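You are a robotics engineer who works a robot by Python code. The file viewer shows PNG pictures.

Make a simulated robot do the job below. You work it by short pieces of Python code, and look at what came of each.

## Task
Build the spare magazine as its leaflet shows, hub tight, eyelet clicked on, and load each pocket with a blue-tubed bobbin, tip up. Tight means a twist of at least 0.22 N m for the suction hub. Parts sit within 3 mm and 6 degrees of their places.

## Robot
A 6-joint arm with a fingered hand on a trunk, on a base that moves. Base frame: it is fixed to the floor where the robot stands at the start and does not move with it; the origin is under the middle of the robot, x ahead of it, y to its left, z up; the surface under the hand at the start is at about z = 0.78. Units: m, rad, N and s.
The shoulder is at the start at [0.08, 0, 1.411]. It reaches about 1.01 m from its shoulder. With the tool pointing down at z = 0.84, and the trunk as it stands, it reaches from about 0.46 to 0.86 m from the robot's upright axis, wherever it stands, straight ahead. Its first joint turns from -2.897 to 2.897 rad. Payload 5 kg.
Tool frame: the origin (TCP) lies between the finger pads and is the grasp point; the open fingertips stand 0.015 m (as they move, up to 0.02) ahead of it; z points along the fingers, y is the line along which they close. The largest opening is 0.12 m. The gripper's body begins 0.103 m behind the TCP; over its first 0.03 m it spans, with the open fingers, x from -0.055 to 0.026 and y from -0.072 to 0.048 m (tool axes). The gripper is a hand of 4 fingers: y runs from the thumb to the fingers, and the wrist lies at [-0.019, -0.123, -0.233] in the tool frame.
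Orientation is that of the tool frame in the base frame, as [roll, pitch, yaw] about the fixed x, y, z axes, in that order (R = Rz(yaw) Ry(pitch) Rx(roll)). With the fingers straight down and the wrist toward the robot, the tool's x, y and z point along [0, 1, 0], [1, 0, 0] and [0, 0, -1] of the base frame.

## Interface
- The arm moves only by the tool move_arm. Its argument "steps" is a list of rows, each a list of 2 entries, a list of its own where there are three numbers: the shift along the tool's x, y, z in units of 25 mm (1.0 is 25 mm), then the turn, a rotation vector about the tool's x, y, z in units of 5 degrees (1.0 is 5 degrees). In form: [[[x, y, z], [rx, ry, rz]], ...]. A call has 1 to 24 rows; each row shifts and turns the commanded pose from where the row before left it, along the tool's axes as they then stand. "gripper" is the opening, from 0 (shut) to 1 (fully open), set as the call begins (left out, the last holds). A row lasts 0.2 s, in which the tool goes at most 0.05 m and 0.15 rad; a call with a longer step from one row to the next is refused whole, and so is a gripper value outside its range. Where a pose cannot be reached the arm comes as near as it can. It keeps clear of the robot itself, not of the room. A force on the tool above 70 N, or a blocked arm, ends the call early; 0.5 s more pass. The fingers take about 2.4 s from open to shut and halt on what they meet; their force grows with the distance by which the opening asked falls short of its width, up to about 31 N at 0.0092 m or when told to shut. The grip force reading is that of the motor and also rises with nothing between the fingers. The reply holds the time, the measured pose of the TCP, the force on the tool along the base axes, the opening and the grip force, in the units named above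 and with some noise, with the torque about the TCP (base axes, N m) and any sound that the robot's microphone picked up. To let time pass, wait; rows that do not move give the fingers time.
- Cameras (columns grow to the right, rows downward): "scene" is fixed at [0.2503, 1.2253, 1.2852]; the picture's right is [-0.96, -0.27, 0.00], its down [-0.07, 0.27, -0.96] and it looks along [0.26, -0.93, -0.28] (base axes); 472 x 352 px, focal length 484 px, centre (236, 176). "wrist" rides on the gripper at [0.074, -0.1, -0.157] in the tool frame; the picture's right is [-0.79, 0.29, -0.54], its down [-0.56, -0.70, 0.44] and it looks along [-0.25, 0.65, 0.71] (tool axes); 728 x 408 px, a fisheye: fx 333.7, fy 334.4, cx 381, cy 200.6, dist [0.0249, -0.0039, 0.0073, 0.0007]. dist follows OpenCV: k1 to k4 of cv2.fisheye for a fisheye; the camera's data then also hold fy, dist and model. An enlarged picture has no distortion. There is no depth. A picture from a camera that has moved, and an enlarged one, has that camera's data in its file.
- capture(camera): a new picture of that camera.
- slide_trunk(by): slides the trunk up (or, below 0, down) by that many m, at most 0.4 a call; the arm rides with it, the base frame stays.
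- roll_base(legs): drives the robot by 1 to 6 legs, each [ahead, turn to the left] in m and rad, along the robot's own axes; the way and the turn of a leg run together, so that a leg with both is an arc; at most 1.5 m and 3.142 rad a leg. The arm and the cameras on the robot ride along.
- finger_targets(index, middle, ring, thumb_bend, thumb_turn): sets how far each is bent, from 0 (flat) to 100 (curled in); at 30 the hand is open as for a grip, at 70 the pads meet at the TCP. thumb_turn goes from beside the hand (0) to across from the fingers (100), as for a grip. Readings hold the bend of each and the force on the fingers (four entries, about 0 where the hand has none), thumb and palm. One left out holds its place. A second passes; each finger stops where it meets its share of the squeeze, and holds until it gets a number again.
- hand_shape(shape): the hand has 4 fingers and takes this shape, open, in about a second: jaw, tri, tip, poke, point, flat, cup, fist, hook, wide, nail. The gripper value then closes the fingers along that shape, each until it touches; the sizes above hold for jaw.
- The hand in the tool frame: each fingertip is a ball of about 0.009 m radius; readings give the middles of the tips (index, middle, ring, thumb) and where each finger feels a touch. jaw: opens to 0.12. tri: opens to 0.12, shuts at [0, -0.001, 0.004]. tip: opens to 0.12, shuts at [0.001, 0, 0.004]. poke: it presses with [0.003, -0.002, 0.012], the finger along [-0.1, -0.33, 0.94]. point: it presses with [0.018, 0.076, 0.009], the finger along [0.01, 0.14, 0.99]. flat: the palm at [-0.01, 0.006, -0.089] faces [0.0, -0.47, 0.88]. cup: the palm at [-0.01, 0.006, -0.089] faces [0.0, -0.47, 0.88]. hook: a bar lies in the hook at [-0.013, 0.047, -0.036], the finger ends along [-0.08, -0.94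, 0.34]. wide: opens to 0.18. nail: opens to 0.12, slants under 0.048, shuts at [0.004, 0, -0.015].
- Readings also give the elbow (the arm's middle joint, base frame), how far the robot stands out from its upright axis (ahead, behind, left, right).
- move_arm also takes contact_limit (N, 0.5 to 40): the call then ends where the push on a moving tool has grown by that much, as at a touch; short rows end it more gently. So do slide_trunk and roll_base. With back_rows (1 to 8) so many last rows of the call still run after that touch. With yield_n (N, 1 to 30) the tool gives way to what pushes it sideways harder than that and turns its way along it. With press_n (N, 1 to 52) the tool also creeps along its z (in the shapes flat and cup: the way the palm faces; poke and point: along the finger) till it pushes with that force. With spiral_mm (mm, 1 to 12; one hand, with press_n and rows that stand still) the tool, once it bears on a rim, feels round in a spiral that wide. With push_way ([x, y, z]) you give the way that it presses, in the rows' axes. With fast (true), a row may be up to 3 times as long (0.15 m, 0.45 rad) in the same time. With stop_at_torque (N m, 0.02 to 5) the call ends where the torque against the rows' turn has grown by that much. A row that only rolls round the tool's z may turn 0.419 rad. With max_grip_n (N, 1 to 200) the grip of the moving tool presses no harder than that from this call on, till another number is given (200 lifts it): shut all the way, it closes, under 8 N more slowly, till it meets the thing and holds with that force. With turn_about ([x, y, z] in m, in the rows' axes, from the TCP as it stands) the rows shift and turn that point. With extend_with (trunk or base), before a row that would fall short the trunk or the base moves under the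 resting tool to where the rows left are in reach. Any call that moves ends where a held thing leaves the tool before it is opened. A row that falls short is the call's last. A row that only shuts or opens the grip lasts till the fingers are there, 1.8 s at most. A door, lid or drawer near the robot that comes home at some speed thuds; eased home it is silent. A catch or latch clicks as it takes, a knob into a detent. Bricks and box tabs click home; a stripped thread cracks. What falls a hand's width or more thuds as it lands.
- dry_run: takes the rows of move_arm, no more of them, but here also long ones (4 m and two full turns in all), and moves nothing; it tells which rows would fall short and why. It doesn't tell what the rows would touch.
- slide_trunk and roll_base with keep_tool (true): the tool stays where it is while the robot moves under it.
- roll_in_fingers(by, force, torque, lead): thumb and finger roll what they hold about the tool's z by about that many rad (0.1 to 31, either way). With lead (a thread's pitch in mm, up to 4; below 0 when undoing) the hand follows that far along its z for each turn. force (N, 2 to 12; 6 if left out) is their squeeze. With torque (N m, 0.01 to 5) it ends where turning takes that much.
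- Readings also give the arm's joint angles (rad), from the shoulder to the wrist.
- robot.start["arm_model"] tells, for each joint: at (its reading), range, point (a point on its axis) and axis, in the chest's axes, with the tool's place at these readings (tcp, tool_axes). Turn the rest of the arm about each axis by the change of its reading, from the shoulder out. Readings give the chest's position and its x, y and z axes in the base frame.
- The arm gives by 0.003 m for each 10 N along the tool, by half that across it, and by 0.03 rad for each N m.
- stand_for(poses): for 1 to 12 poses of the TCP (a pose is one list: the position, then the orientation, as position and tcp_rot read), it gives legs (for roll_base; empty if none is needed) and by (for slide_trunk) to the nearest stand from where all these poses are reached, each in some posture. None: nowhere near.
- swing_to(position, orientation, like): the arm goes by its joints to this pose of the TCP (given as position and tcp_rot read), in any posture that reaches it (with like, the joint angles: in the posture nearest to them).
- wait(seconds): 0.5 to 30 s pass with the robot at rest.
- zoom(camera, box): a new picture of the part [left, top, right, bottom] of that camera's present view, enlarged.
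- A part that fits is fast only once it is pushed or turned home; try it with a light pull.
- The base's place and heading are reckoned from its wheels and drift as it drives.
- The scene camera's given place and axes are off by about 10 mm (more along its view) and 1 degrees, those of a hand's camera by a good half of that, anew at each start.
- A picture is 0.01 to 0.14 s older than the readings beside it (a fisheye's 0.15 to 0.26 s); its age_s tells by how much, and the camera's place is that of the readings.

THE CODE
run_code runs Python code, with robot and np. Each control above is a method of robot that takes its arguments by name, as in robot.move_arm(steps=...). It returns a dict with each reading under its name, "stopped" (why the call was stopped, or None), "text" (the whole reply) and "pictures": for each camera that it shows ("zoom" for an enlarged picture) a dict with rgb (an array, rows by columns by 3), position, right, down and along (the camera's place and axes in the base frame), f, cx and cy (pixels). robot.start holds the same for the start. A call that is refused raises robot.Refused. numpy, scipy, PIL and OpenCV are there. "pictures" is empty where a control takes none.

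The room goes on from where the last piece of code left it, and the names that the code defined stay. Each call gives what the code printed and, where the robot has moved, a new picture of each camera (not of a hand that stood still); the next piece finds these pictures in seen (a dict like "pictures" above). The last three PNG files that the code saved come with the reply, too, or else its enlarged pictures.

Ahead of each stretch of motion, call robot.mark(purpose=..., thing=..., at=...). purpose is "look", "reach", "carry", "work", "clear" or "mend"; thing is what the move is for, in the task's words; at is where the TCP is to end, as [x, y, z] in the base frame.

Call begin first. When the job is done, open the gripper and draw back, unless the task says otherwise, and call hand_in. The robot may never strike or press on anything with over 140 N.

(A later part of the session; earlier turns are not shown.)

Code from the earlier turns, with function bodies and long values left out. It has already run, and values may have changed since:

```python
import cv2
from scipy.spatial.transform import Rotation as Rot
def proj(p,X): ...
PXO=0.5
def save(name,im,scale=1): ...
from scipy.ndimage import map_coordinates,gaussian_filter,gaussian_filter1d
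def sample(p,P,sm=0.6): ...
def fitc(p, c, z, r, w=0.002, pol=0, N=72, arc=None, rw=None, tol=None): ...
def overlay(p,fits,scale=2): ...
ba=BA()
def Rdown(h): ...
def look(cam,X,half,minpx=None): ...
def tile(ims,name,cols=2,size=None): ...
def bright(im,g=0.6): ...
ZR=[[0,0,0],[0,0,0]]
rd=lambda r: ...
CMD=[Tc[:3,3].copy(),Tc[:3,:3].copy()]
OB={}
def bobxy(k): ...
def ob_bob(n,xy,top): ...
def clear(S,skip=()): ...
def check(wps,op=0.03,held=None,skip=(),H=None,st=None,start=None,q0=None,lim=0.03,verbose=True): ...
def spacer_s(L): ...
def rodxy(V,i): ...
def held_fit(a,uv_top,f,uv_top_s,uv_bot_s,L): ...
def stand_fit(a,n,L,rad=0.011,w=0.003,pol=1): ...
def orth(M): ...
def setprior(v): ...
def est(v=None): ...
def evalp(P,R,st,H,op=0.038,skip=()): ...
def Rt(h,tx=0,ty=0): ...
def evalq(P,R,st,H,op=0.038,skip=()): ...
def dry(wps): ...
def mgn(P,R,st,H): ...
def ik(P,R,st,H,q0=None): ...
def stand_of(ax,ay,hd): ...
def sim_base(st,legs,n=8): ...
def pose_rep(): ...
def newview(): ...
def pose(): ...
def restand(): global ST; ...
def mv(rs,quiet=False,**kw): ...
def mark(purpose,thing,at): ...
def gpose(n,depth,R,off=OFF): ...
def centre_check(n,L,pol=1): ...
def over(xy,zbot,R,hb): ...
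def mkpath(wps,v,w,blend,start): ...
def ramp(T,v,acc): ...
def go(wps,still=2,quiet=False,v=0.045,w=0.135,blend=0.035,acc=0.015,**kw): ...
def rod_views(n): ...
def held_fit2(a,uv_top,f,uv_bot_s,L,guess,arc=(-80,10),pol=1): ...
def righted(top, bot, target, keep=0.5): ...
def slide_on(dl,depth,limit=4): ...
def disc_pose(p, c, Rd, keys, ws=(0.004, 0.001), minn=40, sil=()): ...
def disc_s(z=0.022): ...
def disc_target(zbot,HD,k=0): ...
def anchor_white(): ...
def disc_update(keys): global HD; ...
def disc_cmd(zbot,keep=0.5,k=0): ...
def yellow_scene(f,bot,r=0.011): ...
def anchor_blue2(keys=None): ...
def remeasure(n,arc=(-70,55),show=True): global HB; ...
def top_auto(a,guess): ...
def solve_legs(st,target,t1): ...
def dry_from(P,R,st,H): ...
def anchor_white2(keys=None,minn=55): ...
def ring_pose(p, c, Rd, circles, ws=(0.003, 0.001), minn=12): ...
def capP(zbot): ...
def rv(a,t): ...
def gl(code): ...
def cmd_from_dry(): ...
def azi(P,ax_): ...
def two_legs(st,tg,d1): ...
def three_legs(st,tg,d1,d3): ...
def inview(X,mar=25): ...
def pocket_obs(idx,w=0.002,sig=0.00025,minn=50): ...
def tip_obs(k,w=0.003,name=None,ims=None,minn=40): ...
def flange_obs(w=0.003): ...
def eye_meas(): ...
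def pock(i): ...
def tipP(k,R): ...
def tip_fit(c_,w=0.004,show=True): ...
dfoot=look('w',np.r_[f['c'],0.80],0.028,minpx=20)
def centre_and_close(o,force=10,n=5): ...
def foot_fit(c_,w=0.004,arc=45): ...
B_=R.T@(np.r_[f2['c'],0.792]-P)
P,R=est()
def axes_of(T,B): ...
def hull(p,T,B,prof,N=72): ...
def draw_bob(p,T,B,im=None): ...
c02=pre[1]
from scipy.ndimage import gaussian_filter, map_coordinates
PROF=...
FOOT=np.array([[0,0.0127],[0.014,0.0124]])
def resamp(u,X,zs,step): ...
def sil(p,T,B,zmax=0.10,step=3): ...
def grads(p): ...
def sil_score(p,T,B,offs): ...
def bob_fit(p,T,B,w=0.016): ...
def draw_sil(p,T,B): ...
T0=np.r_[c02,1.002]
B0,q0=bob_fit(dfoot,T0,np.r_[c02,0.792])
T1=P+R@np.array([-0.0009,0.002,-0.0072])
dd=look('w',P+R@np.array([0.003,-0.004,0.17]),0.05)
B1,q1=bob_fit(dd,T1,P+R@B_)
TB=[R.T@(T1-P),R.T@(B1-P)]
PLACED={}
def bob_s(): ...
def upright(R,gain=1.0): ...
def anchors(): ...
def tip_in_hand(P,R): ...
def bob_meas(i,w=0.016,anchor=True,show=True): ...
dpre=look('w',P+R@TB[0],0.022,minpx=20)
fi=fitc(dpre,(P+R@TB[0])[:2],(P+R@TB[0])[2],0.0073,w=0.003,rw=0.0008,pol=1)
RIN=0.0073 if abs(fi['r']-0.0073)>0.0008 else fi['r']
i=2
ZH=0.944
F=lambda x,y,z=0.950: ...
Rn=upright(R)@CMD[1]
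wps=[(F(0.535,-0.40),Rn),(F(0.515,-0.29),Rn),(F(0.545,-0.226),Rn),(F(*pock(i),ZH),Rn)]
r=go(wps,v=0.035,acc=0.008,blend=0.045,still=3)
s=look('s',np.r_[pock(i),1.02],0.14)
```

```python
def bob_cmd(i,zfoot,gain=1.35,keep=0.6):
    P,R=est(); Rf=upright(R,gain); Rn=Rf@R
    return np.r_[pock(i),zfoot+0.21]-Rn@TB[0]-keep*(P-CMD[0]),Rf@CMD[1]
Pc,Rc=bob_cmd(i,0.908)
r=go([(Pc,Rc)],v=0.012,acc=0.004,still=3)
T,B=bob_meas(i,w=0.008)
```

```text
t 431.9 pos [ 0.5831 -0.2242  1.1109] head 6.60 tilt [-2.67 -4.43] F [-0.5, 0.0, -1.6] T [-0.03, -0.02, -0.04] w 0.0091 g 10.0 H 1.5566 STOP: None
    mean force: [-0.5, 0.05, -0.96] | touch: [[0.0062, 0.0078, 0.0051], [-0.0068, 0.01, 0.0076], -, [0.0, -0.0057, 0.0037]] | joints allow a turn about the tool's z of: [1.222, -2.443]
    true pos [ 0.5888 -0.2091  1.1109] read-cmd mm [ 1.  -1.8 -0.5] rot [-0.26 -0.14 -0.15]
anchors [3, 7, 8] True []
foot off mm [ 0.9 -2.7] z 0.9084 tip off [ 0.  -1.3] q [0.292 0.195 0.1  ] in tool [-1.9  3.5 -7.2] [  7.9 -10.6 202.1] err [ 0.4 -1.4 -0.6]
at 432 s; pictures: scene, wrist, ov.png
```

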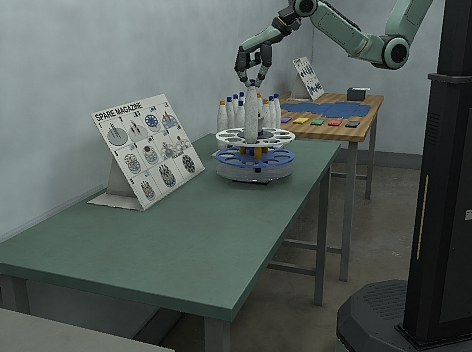

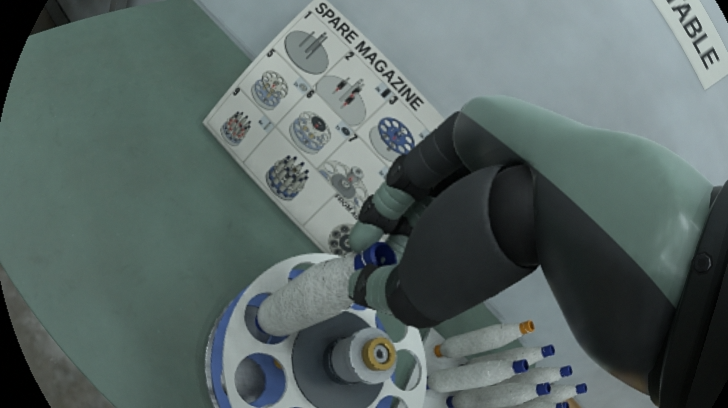

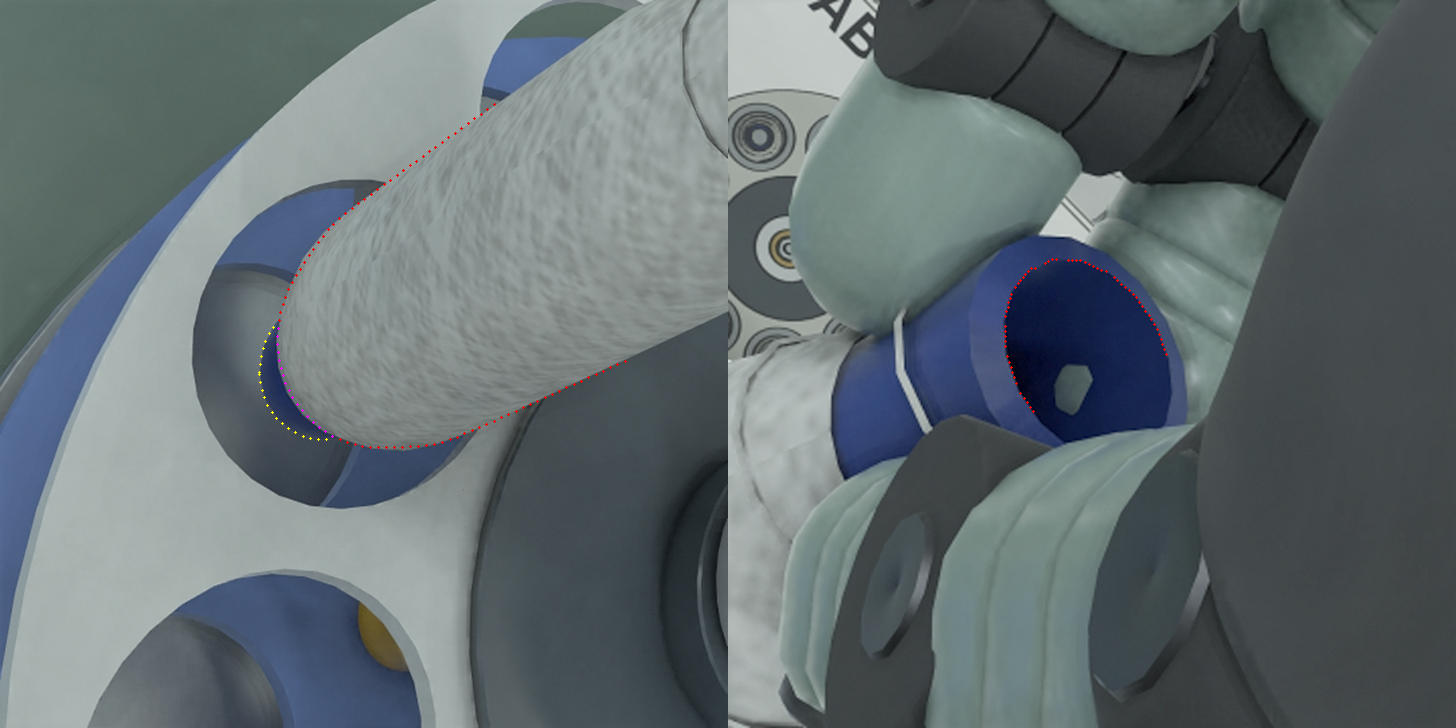

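```python
ZP=0.8165
def foot_cmd(i,zfoot,keep=1.0):
    P,R=est(); B=P+R@TB[1]; return CMD[0]+(np.r_[pock(i),zfoot]-B)+(1-keep)*(P-CMD[0])
Pc=foot_cmd(i,ZP+0.005,keep=0.8)
r=go([(np.r_[Pc[:2],CMD[0][2]-0.02],None),(Pc,None)],v=0.02,acc=0.005,blend=0.01,still=2)
newview(); anchors(); P,R=est(); T,d,f=tip_in_hand(P,R); B=P+R@TB[1]
print('pred foot off',((B[:2]-pock(i))*1000).round(1),B[2],'tip off',((T[:2]-pock(i))*1000).round(1),'tip in tool',R.T@(T-P)*1000,'err',(P-CMD[0])*1000)
dd=look('w',np.r_[pock(i),0.94],0.05); save('ov.png',draw_bob(dd,T,B))
s=look('s',np.r_[pock(i),0.87],0.07); save('b.png',draw_bob(s,T,B),2)
```

```text
t 434.2 pos [ 0.5803 -0.2207  1.0239] head 6.48 tilt [-2.68 -4.43] F [0.6, 0.0, -1.4] T [0.01, 0.01, 0.0] w 0.0094 g 10.1 H 1.5566 STOP: None
    mean force: [0.4, 0.23, -0.81] | touch: [[0.0053, 0.0095, 0.0052], [-0.0067, 0.0104, 0.0075], -, [0.0011, -0.0072, 0.004]] | joints allow a turn about the tool's z of: [1.92, -2.443]
    true pos [ 0.5859 -0.2057  1.0239] read-cmd mm [-1.1 -0.8 -0.5] rot [-0.26 -0.14 -0.27]
anchors [2, 3] True []
pred foot off [-0.5  0.2] 0.8215232514103201 tip off [-1.9  1.4] tip in tool [-2.0989  3.2014 -7.2233] err [-0.4521 -0.9834 -0.445 ]
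at 434 s; pictures: scene, wrist, ov.png, b.png
```

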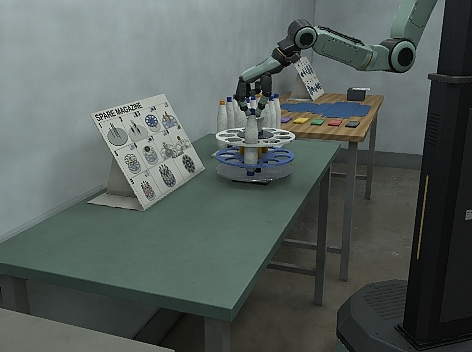

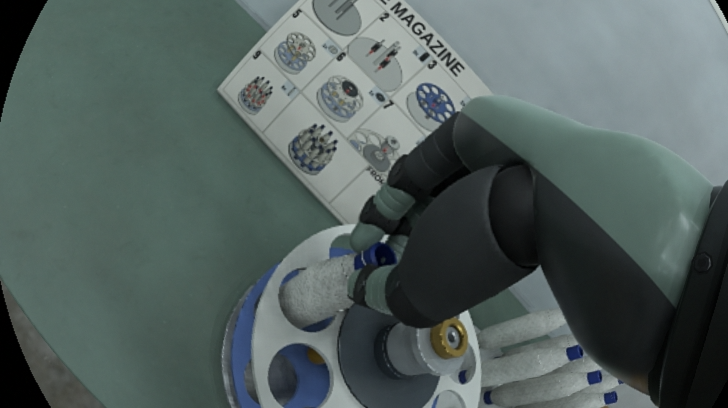

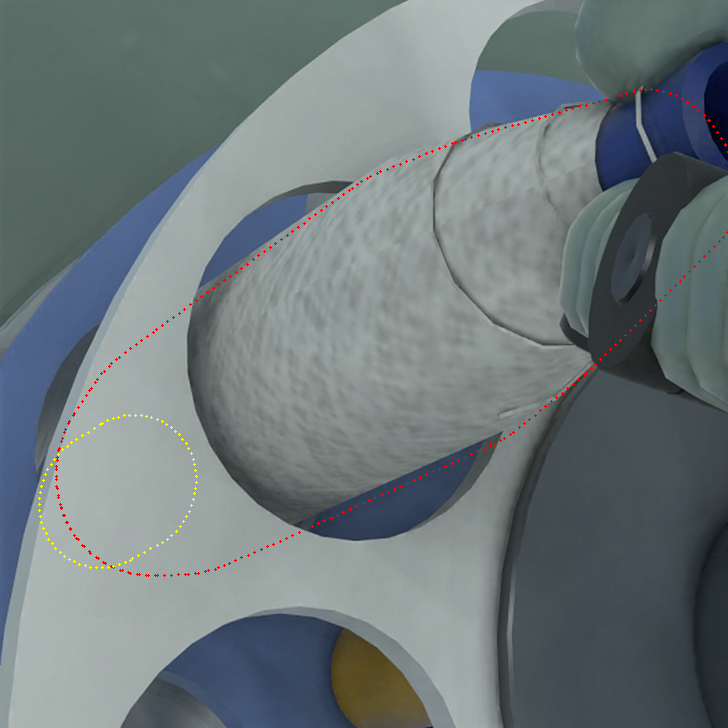

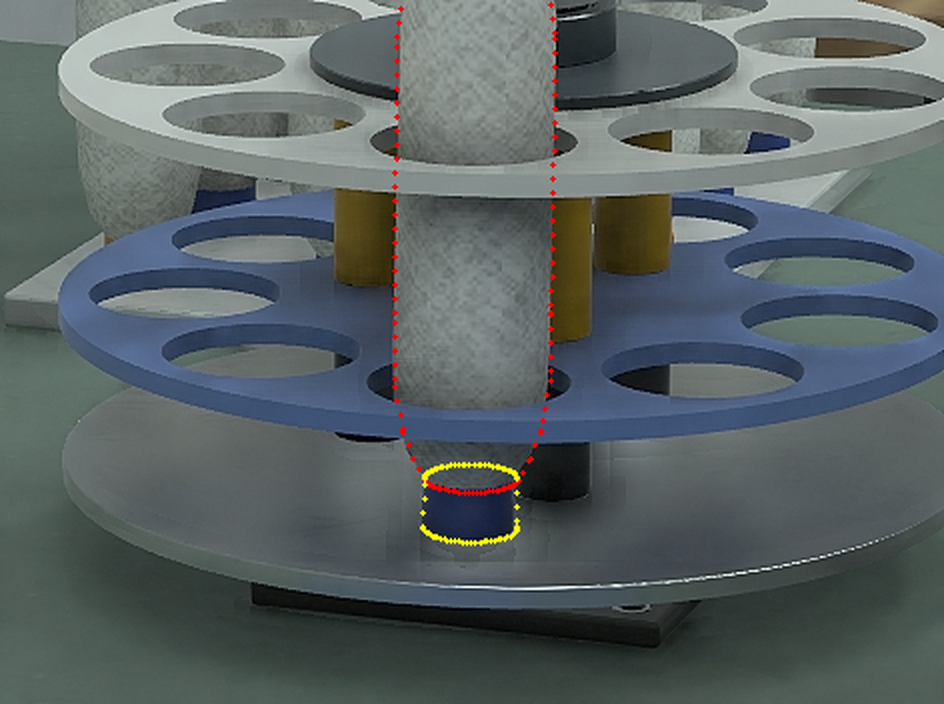

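```python
r=go([(CMD[0]+[0,-0.0005,-0.008],None)],v=0.002,contact_limit=2.5,still=0)
mark('clear','blue-tubed bobbin',CMD[0]+[0,0,0.04])
r=mv([ZR]*3,gripper=0.34); 
newview(); anchors(); P,R=est()
d,f=tip_fit(np.r_[pock(i),ZP+0.21],0.005); print('final off',((f['c']-pock(i))*1000).round(1),f['r'],f['n'])
s=look('s',np.r_[pock(i),0.93],0.13); save('b.png',draw_bob(s,np.r_[f['c'],ZP+0.21],np.r_[f['c'],ZP]),2); save('ov.png',bright(overlay(d,[f],1),0.7))
```

```text
t 435.9 pos [ 0.581  -0.2203  1.0186] head 6.54 tilt [-2.61 -4.48] F [0.8, 0.4, 0.2] T [0.01, 0.03, -0.05] w 0.0095 g 9.9 H 1.5565 STOP: stopped in row 5: the force on the tool changed by as much as was asked; the commanded pose now lies on the row's line, as far along as the tool got
    touch: [[0.0058, 0.0088, 0.0048], [-0.0065, 0.0103, 0.0101], -, [0.0012, -0.0063, 0.0035]] | joints allow a turn about the tool's z of: [1.745, -2.443] | stopped in row 5: the force on the tool changed by as much as was asked; the commanded pose now lies on the row's line, as far along as the tool got
    true pos [ 0.5866 -0.2053  1.0186] read-cmd mm [0. 0. 0.] rot [0. 0. 0.]
STOPPED stopped in row 5: the force on the tool changed by as much as was asked; the commanded pose now lies on the row's line, as far along as the tool got
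t 437.9 pos [ 0.581  -0.2203  1.0184] head 6.42 tilt [-2.62 -4.47] F [0.5, -0.9, 0.2] T [0.01, 0.0, -0.02] w 0.0408 g 0.0 H 1.5566 STOP: None
    mean force: [0.05, 0.03, 0.28] | joints allow a turn about the tool's z of: [1.745, -2.443]
    true pos [ 0.5866 -0.2053  1.0184] read-cmd mm [ 0.   0.  -0.2] rot [-0.    0.   -0.11]
anchors [2, 3] True []
final off [0.6 2.4] 0.009651162053579514 63
at 438 s; pictures: scene, wrist, b.png, ov.png
```

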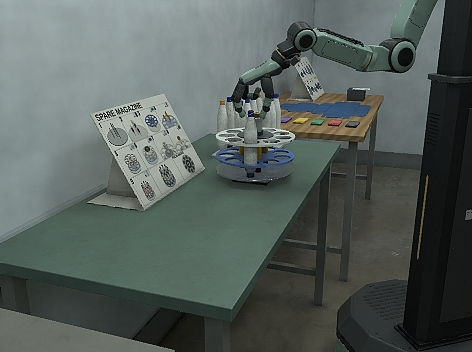

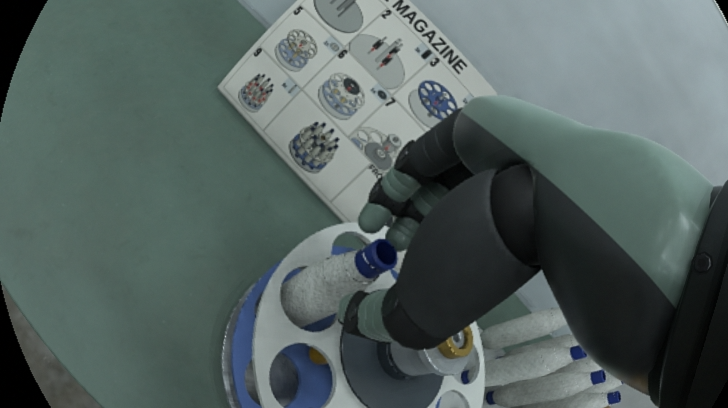

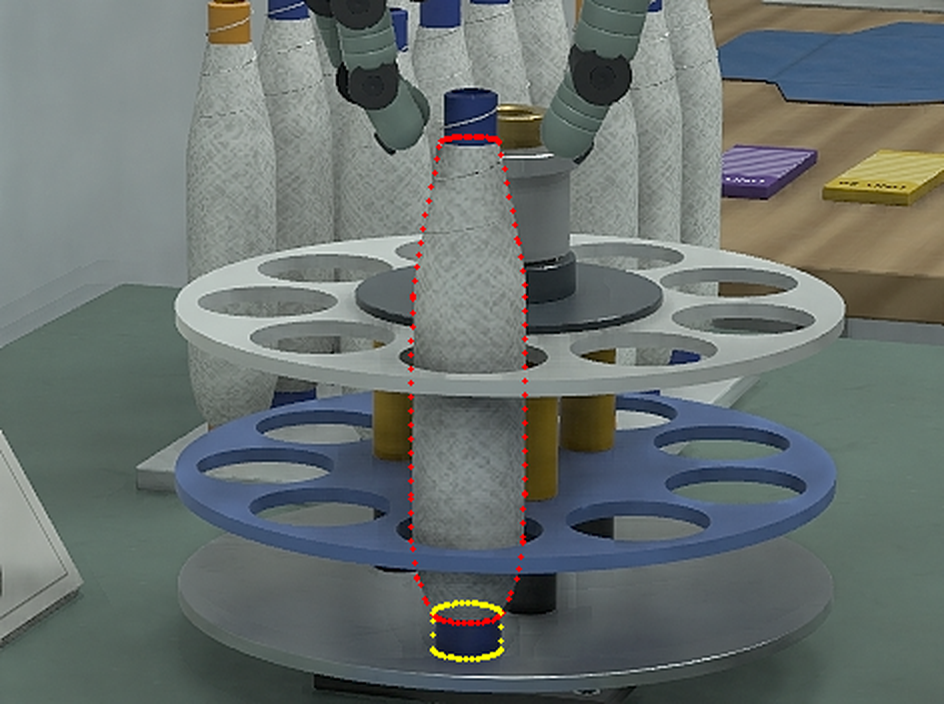

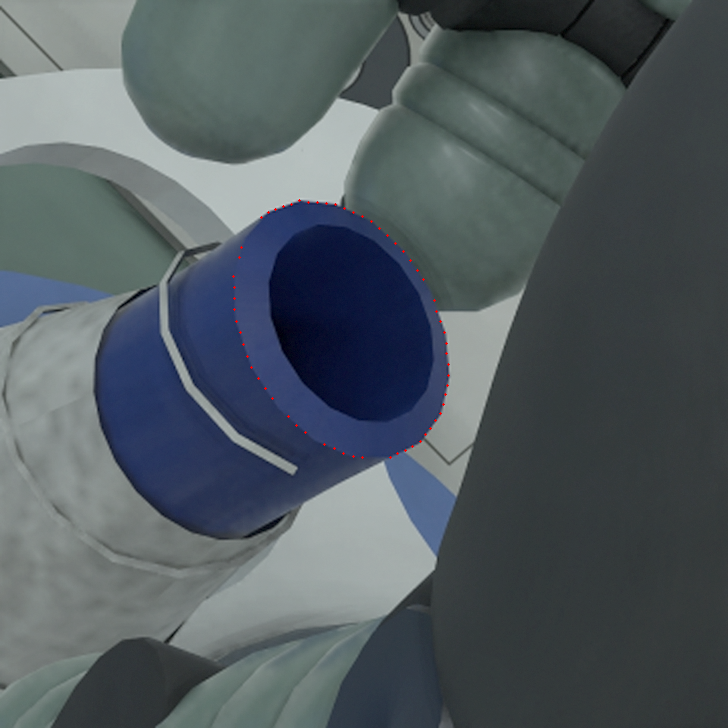

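```python
def placed_meas(i,show=True):
    d,f=tip_fit(np.r_[pock(i),ZP+0.21],0.005)
    dd=look('w',np.r_[pock(i),0.94],0.05)
    print('tip off',((f['c']-pock(i))*1000).round(1),round(f['r']*1000,2),f['n'])
    if show: save('ov.png',draw_bob(dd,np.r_[f['c'],ZP+0.21],np.r_[f['c'],ZP]))
    return f['c'],dd
newview(); anchors(); c_,dd=placed_meas(i)
fp=fitc(dd,pock(i),ba.v['zd3'][0],0.0273,w=0.002,rw=0.0003); print((fp['c']-pock(i))*1000,fp['n'],fp['r'])
s=look('s',np.r_[pock(i),1.02],0.03,minpx=14); im=cv2.resize(bright(s['rgb'],0.7),None,fx=2,fy=2,interpolation=cv2.INTER_CUBIC)
for t_ in np.linspace(0,2*np.pi,24,endpoint=False):
    u=proj(s,np.r_[c_+0.00966*np.array([np.cos(t_),np.sin(t_)]),ZP+0.21]); cv2.circle(im,(int(u[0]*2),int(u[1]*2)),1,(255,0,0),-1)
save('b.png',im)
```

```text
anchors [3] True []
tip off [0.7 2.5] 9.65 58
[0.2879 0.2904] 44 0.027417550301421078
at 438 s; pictures: ov.png, b.png
```

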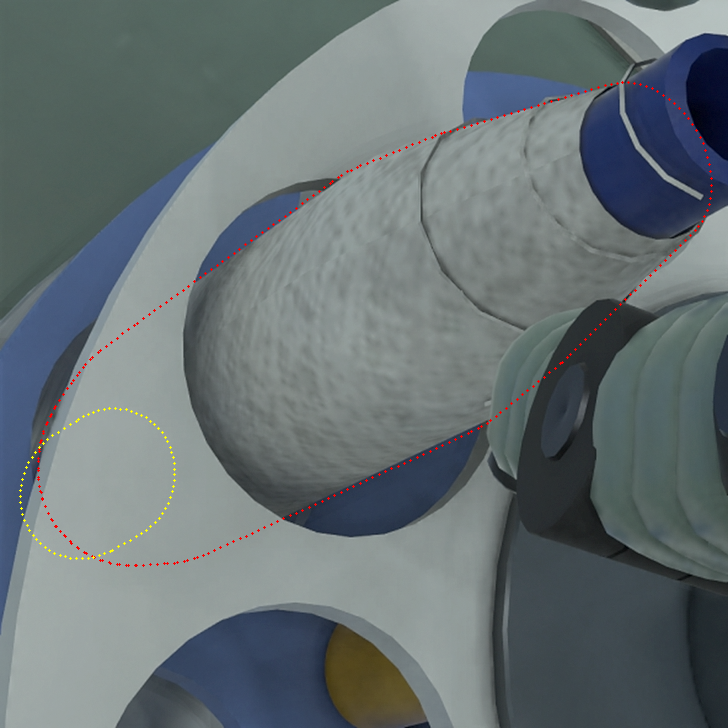

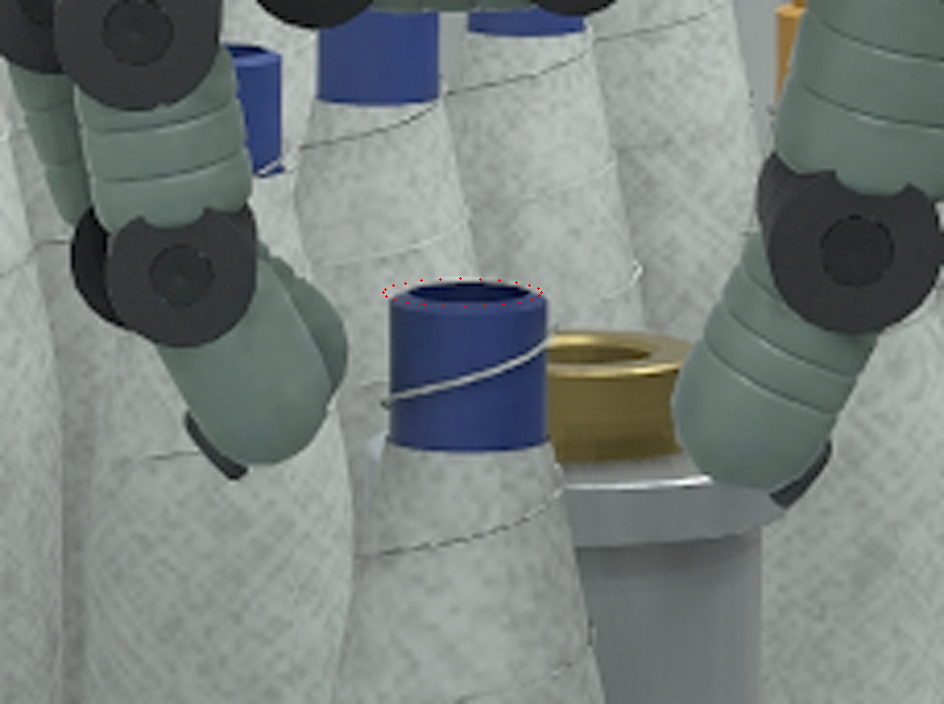

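```python
ZT1=ZP+0.2093
def note_placed(i,c_):
    PLACED[i]=c_; ba.var('pl%d'%i,np.r_[c_,ZT1],[0.003,0.003,0.001]); ob_bob('pl%d'%i,c_,ZP+0.21)
note_placed(i,c_); tip_obs(None,name='pl%d'%i)
def pick(k,h=6):
    global TB
    Rb=Rdown(h); P0=CMD[0].copy(); Pt=tipP(k,Rb)+[0.001,0.0007,-0.0005]; u=np.r_[(Pt-P0)[:2],0]; u/=np.linalg.norm(u)
    wps=[(P0+[0,0,0.05],None),(np.r_[Pt[:2],1.055]-0.03*u,Rb),(Pt+[0,0,0.035],Rb),(Pt,Rb)]
    q,b,e,m_=check(wps,op=0.042,lim=0.02)
    if e>1e-3 or m_<0.08 or min(b.values())<0.002: print('NOT MOVED'); return False
    mark('reach','blue-tubed bobbin',Pt)
    r=go(wps,v=0.045,acc=0.012,blend=0.022,gripper=0.36)
    if r['stopped']: return False
    newview(); P,R=est(); d,f=tip_fit(ba.v['bob'+k],0.006); o=R.T@(np.r_[f['c'],f['z']]-P); print('tip in tool',(o*1000).round(1),f['n'],round(f['r']*1000,2))
    save('pick.png',bright(overlay(d,[f],1),0.7),0.6)
    if f['n']<30 or abs(f['r']-0.00966)>0.0004 or np.linalg.norm(o[:2])>0.007: print('CHECK'); return False
    r=centre_and_close(o,n=6); print(r['fingertips'],r['finger forces'])
    newview(); P,R=est(); TB=[np.array([-0.0012,0.0025,P[2]-1.002]),R.T@(np.r_[bobxy(k),0.792]-P)]
    T,d,f=tip_in_hand(P,R); TB[0]=R.T@(T-P); print('tip',(TB[0]*1000).round(1),'foot',(TB[1]*1000).round(1))
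    OB.pop('bob'+k); return 0.006<r['gripper_width']<0.014
print(pick('22'))
```

```text
ik err 0.0001 margin 0.55 q_end [-0.61  0.27  0.    1.57  0.31 -1.27 -0.51] {'pl2': 5, 'bob22': 6, 'bob21': 14}
t 441.7 pos [ 0.6053 -0.6989  0.9924] head 4.82 tilt [-0.02  0.26] F [0.9, 0.0, -0.2] T [-0.01, -0.06, -0.03] w 0.0431 g 0.1 H 1.5566 STOP: None
    mean force: [-0.33, 0.08, 0.0] | joints allow a turn about the tool's z of: [2.618, -1.571]
    true pos [ 0.6225 -0.6832  0.9924] read-cmd mm [-0.9 -1.6 -2.1] rot [-0.03  0.26  0.21]
tip in tool [ 0.2 -0.4 -9.4] 50 9.7
t 443.6 pos [ 0.6053 -0.6963  0.9951] head 4.82 tilt [-0.01  0.15] F [-0.3, -0.5, -0.1] T [-0.03, -0.04, 0.01] w 0.0099 g 7.2 H 1.5566 STOP: None
    mean force: [-0.2, -0.1, 0.17] | touch: [[0.0056, 0.0092, 0.005], [-0.0066, 0.0091, 0.0126], -, [0.0013, -0.0081, 0.0038]] | joints allow a turn about the tool's z of: [2.793, -1.571]
    true pos [ 0.6224 -0.6806  0.9951] read-cmd mm [ 0.   0.4 -1.8] rot [-0.02  0.15  0.21]
[[0.0106, 0.0145, 0.0053], [-0.0126, 0.0128, 0.0055], [-0.0326, -0.0083, -0.0685], [0.0011, -0.0159, 0.0039]] [2.7, 5.5, 0.1, 0.1, 6.6, 0.0]
tip [-0.6  0.4 -7.2] foot [ -1.6   0.8 202.8]
True
at 444 s; pictures: scene, wrist, pick.png
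```

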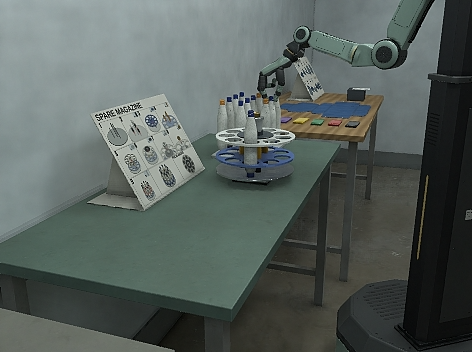

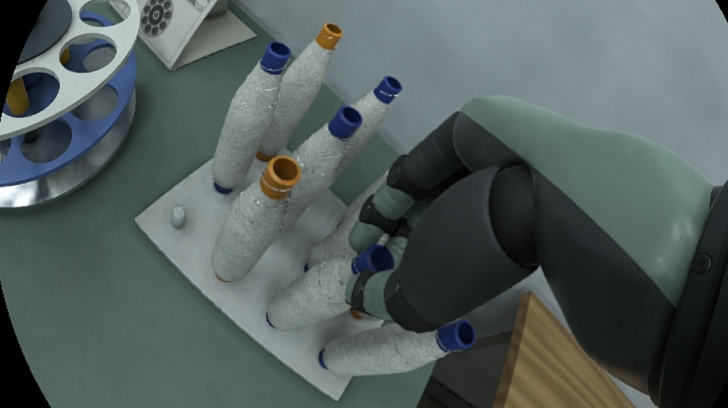

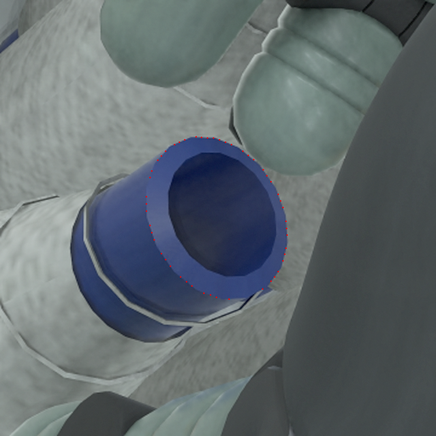

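```python
EXP=np.array([0.004,-0.006,0])
def carry(i,via,h=6,lift=0.05,lim=0.012):
    global TB
    P0=CMD[0].copy(); TB0=[x.copy() for x in TB]; TB=[TB[0]+[0,0.001,0],TB[0]+[0,0,0.21]+EXP]
    Rn=upright(Rdown(h))@Rdown(h); F=lambda x,y,z=0.951:np.r_[x,y,z]-Rn@TB[1]
    wps=[(P0+[0,0,lift],None)]+[(F(*v),Rn) for v in via]+[(F(*pock(i),0.944),Rn)]
    q,b,e,m_=check(wps,op=0.012,held=bob_s(),lim=0.035,start=(P0+[0,0,0.03],CMD[1]))
    if e>1e-3 or m_<0.08 or min(b.values())<lim-0.002: print('NOT MOVED'); TB=TB0; return False
    mark('carry','blue-tubed bobbin',np.r_[pock(i),1.02])
    r=go(wps,v=0.036,acc=0.008,blend=0.04,still=3); print(r['fingertips'],r['finger forces'])
    if r['stopped'] or not 0.006<r['gripper_width']<0.014: return False
    bob_meas(i,w=0.018); keep_ref(); return True
def keep_ref():
    global REF
    P,R=est(); REF=(look('w',P+R@(0.45*TB[1]+0.55*TB[0]),0.05),P,R,[x.copy() for x in TB])
i=3; print(carry(i,[(0.552,-0.675,0.88),(0.545,-0.55,0.945),(0.512,-0.36),(0.51,-0.285)],lift=0.06))
```

```text
ik err 0.0001 margin 0.26 q_end [-1.65  0.29  0.    2.01 -0.35 -1.69  0.38] {'whitedisc': 12, 'cap2': 25, 'pl2': 26, 'bob12': 27, 'bob32': 33, 'bob21': 33}
t 448.5 pos [ 0.5243 -0.2496  1.1454] head 4.69 tilt [-0.87 -2.  ] F [0.4, -0.1, -1.2] T [0.01, -0.04, 0.01] w 0.0075 g 9.7 H 1.5566 STOP: None
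    mean force: [0.02, 0.2, -0.81] | touch: [[0.0053, 0.0103, 0.0046], [-0.0072, 0.0078, 0.0079], -, [0.0005, -0.0068, 0.0041]] | joints allow a turn about the tool's z of: [0.873, -1.745]
    true pos [ 0.5307 -0.236   1.1454] read-cmd mm [-1.2 -0.7 -1.5] rot [ 0.06 -0.01  0.05]
[[0.0106, 0.0145, 0.0053], [-0.0126, 0.0128, 0.0055], [-0.0333, -0.0047, -0.0782], [-0.001, -0.0144, 0.0041]] [3.5, 7.3, 0.0, 0.0, 9.2, 0.1]
anchors [1, 4, 5, 6] False [2]
foot off mm [-7.5  6.7] z 0.9436 tip off [ 0.8 -1.1] q [0.302 0.2   0.081] in tool [-0.6  2.6 -7.2] [ 11.8 -11.8 202. ] err [-0.4 -1.2 -0.9]
True
at 449 s; pictures: scene, wrist, ov.png
```

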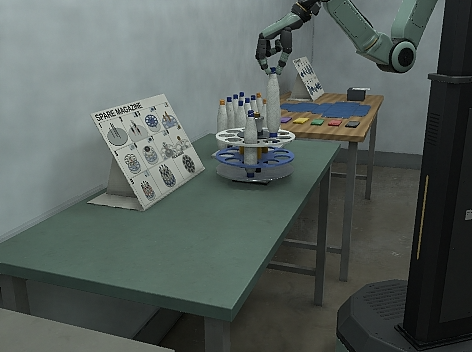

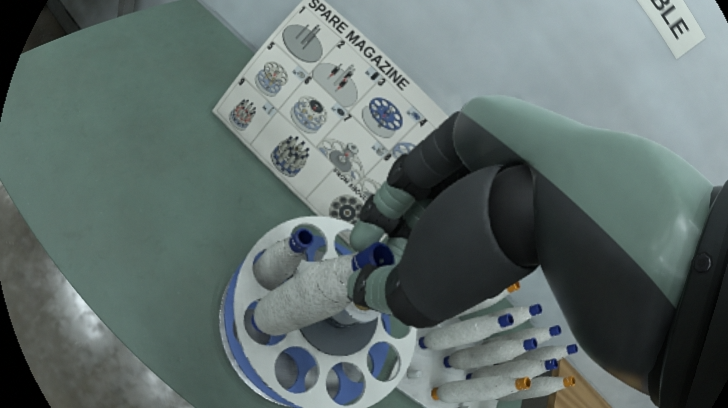

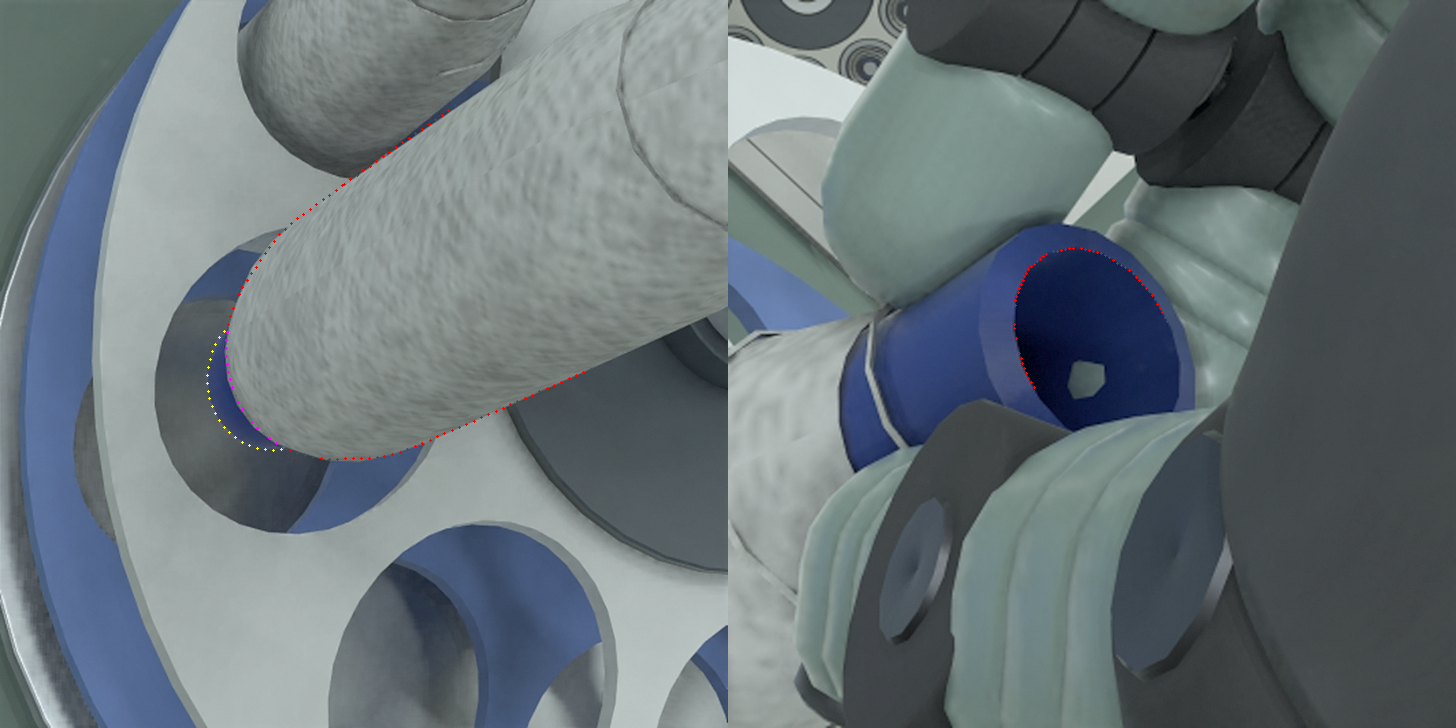

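```python
def mouth(i,gain=1.22):
    Pc,Rc=bob_cmd(i,0.908,gain=gain)
    r=go([(Pc+[0,0,0.022],Rc),(Pc,Rc)],v=0.012,w=0.025,acc=0.004,blend=0.008,still=3)
    T,B=bob_meas(i,w=0.009); keep_ref(); return T,B
T,B=mouth(i)
```

```text
t 450.8 pos [ 0.5257 -0.2491  1.1116] head 4.92 tilt [-3.05 -4.77] F [0.5, -0.2, -1.6] T [0.04, -0.01, 0.01] w 0.0075 g 10.4 H 1.5566 STOP: None
    mean force: [0.06, 0.14, -0.93] | touch: [[0.0059, 0.0094, 0.0038], [-0.0067, 0.0082, 0.0086], -, [0.001, -0.0073, 0.0038]] | joints allow a turn about the tool's z of: [1.047, -1.92]
    true pos [ 0.5321 -0.2355  1.1116] read-cmd mm [ 0.8 -0.5  0.4] rot [ 0.52 -0.05  0.16]
anchors [0, 1, 4, 5, 6, 7] True [2]
foot off mm [2.7 0.1] z 0.9095 tip off [ 1.2 -0.5] q [0.314 0.207 0.099] in tool [-0.9  2.4 -7.2] [ 12.3 -12.3 201.9] err [ 1.1 -0.9  1. ]
at 451 s; pictures: scene, wrist, ov.png
```

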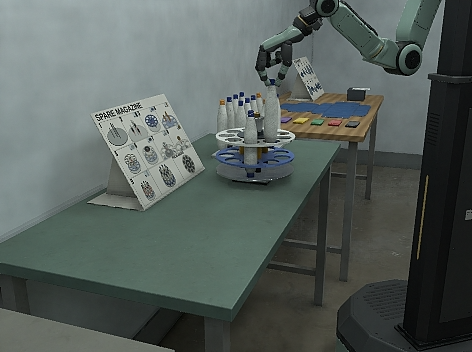

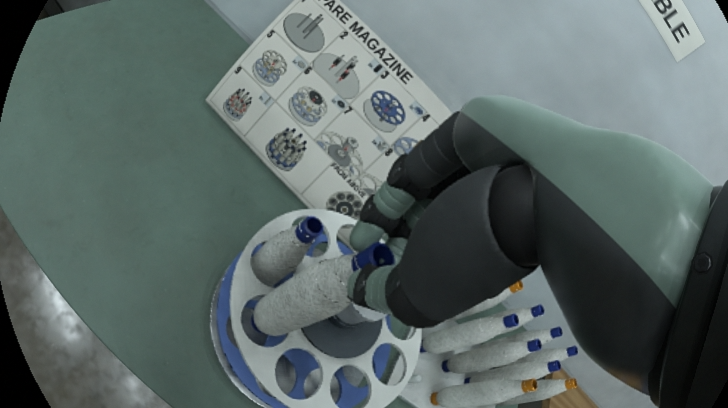

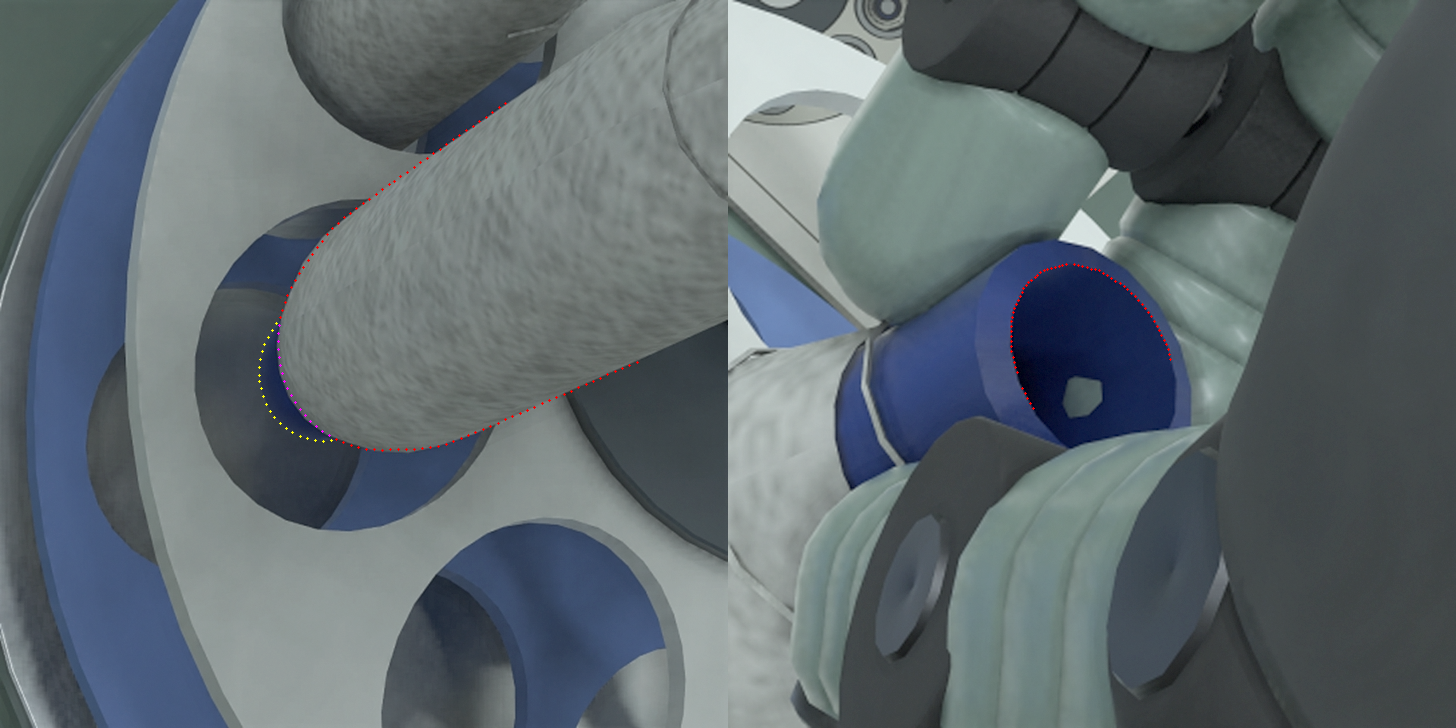

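```python
def surf(Tt,Bt,camt,zs,th):
    a,x,y=axes_of(Tt,Bt); v=camt-Bt; az=np.arctan2(v@y,v@x); Z,A=np.meshgrid(zs,az+th,indexing='ij')
    return Bt+Z[...,None]*a+np.interp(Z,PROF[:,0],PROF[:,1])[...,None]*(np.cos(A)[...,None]*x+np.sin(A)[...,None]*y),Z
def hp(I): I=I-gaussian_filter(I,5); return (I-I.mean())/I.std()
def lean_track(P,R,Tn):
    p0,P0,R0_,(Tt,Bt)=REF; X,Z=surf(Tt,Bt,R0_.T@(p0['position']-P0),np.arange(0.112,0.140,0.0005),np.radians(np.arange(-50,35,1.0)))
    I0=hp(np.nan_to_num(sample(p0,X@R0_.T+P0).mean(-1))); p1=look('w',P+R@(0.45*Bt+0.55*Tt),0.05); fr=(Z/0.21)[...,None]; dT=Tn-Tt; c=np.zeros(2)
    for ww,st in ((0.005,0.0005),(0.0005,0.0001)):
        g=np.arange(-ww,ww+1e-9,st); offs=np.stack(np.meshgrid(g,g),-1).reshape(-1,2)+c
        sc=[(I0*hp(np.nan_to_num(sample(p1,(X+fr*dT+(1-fr)*np.r_[o,0])@R.T+P).mean(-1)))).mean() for o in offs]; c=offs[np.argmax(sc)]
    return c,max(sc)
def sink(i):
    Pc=foot_cmd(i,ZP+0.005,keep=0.8)
    r=go([(np.r_[Pc[:2],CMD[0][2]-0.02],None),(Pc,None)],v=0.02,acc=0.005,blend=0.01,still=2)
    newview(); anchors(); P,R=est(); T,d,f=tip_in_hand(P,R); Tn=R.T@(T-P); c,ncc=lean_track(P,R,Tn); B0=P+R@TB[1]
    if ncc>0.5: TB[1]=TB[1]+np.r_[c,0]
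    TB[0]=Tn; B=P+R@TB[1]
    print('foot off (rigid)',((B0[:2]-pock(i))*1000).round(1),'tracked',((B[:2]-pock(i))*1000).round(1),'ncc',round(ncc,2),'z',B[2].round(4),'tip off',((T[:2]-pock(i))*1000).round(1),'err',((P-CMD[0])*1000).round(1))
    dd=look('w',np.r_[pock(i),0.94],0.05); save('ov.png',draw_bob(dd,T,B)); return T,B
T,B=sink(i)
s=look('s',np.r_[pock(i),0.87],0.07); save('b.png',draw_bob(s,T,B),2)
```

```text
t 453.1 pos [ 0.5213 -0.2497  1.0227] head 4.75 tilt [-3.19 -4.6 ] F [-0.2, 0.3, -1.6] T [-0.04, 0.0, -0.03] w 0.0075 g 10.4 H 1.5566 STOP: None
    mean force: [-0.3, 0.47, -0.77] | touch: [[0.0057, 0.0101, 0.0052], [-0.0071, 0.0086, 0.0079], -, [0.0008, -0.0067, 0.003]] | joints allow a turn about the tool's z of: [1.396, -2.443]
    true pos [ 0.5278 -0.2363  1.0227] read-cmd mm [-1.  -1.  -0.6] rot [ 0.39  0.11 -0.02]
anchors [3, 4, 5, 6] True [2]
foot off (rigid) [-1.1 -0.2] tracked [-1.5 -0.4] ncc 0.92 z 0.8206 tip off [-2.6 -0.7] err [-0.1 -0.8 -0.1]
at 453 s; pictures: scene, wrist, ov.png, b.png
```

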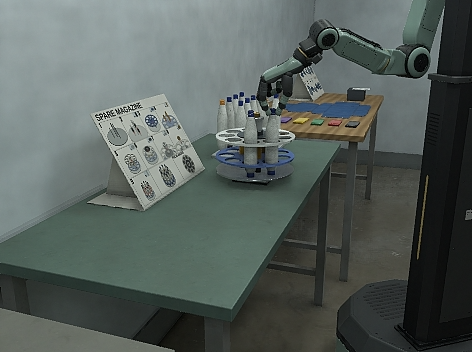

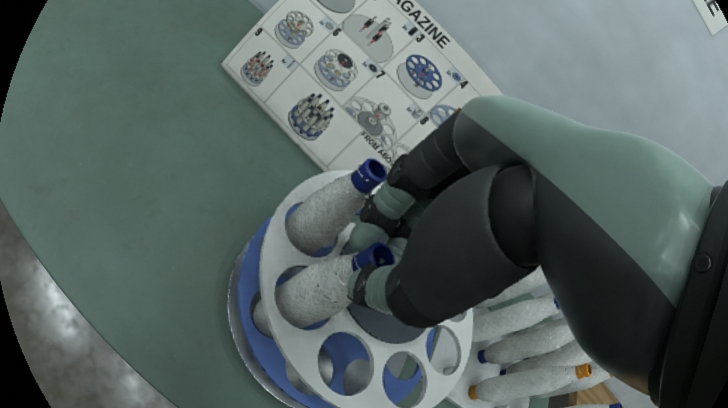

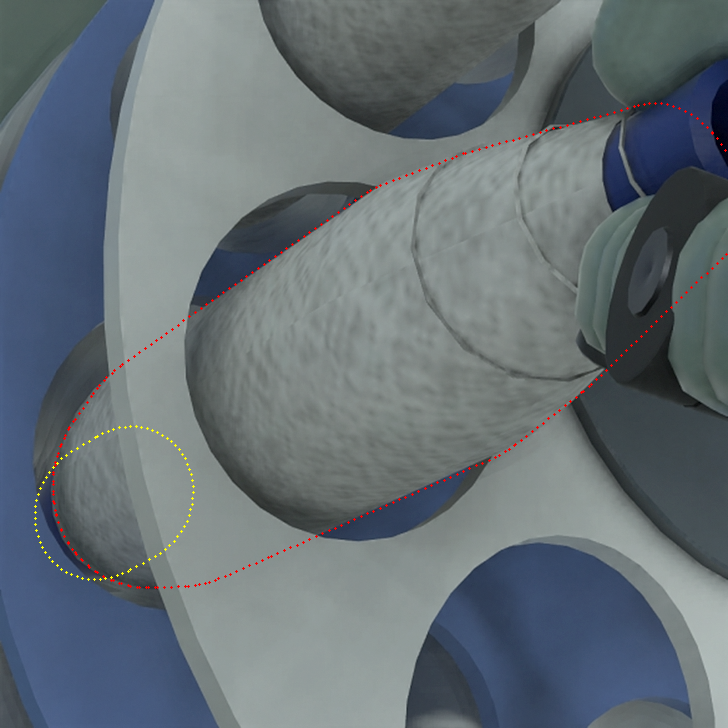

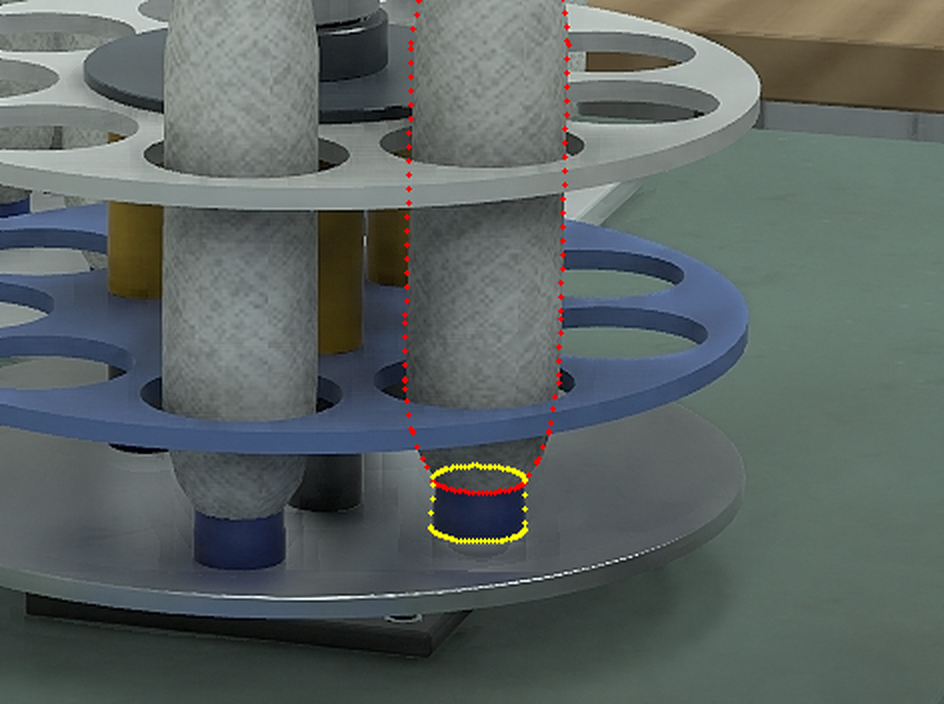

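```python
def setdown(i,keep=0.8):
    Pc=foot_cmd(i,ZP,keep=keep); P0=CMD[0].copy()
    r=go([(np.r_[Pc[:2],P0[2]-0.001],None),(Pc-[0,0,0.004],None)],v=0.002,blend=0.0005,contact_limit=2.5,still=0)
    if not r['stopped']: print('NO TOUCH'); return False
    mark('clear','blue-tubed bobbin',CMD[0]+[0,0,0.05])
    r=mv([ZR]*3,gripper=0.34,quiet=True)
    newview(); anchors(); P,R=est()
    d,f=tip_fit(np.r_[pock(i),ZT1],0.006); dd=look('w',np.r_[pock(i),0.94],0.05); fp=fitc(dd,pock(i),ba.v['zd3'][0],0.0273,w=0.002,rw=0.0003)
    print('FINAL off',((f['c']-pock(i))*1000).round(1),round(f['r']*1000,2),f['n'],'rim',((fp['c']-pock(i))*1000).round(1),fp['n'],'hand',((P-P0)*1000).round(1))
    save('ov.png',draw_bob(dd,np.r_[f['c'],ZP+0.21],np.r_[f['c'],ZP])); note_placed(i,f['c']); tip_obs(None,name='pl%d'%i); return np.linalg.norm(f['c']-pock(i))<0.0026
print(setdown(i))
```

```text
t 454.7 pos [ 0.522  -0.2484  1.0187] head 4.87 tilt [-3.11 -4.72] F [0.3, 0.2, 1.4] T [0.01, -0.01, -0.01] w 0.0086 g 10.1 H 1.5565 STOP: stopped in row 5: the force on the tool changed by as much as was asked; the commanded pose now lies on the row's line, as far along as the tool got
    touch: [[0.0052, 0.0088, 0.0052], [-0.0073, 0.0079, 0.0074], -, [0.0007, -0.0066, 0.0041]] | joints allow a turn about the tool's z of: [1.396, -2.618] | stopped in row 5: the force on the tool changed by as much as was asked; the commanded pose now lies on the row's line, as far along as the tool got
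    true pos [ 0.5285 -0.235   1.0187] read-cmd mm [0. 0. 0.] rot [0. 0. 0.]
STOPPED stopped in row 5: the force on the tool changed by as much as was asked; the commanded pose now lies on the row's line, as far along as the tool got
anchors [4, 5] False []
FINAL off [-2.   0.7] 9.69 66 rim [-0.2  0.2] 48 hand [ 0.9  0.1 -4.2]
True
at 457 s; pictures: scene, wrist, ov.png
```

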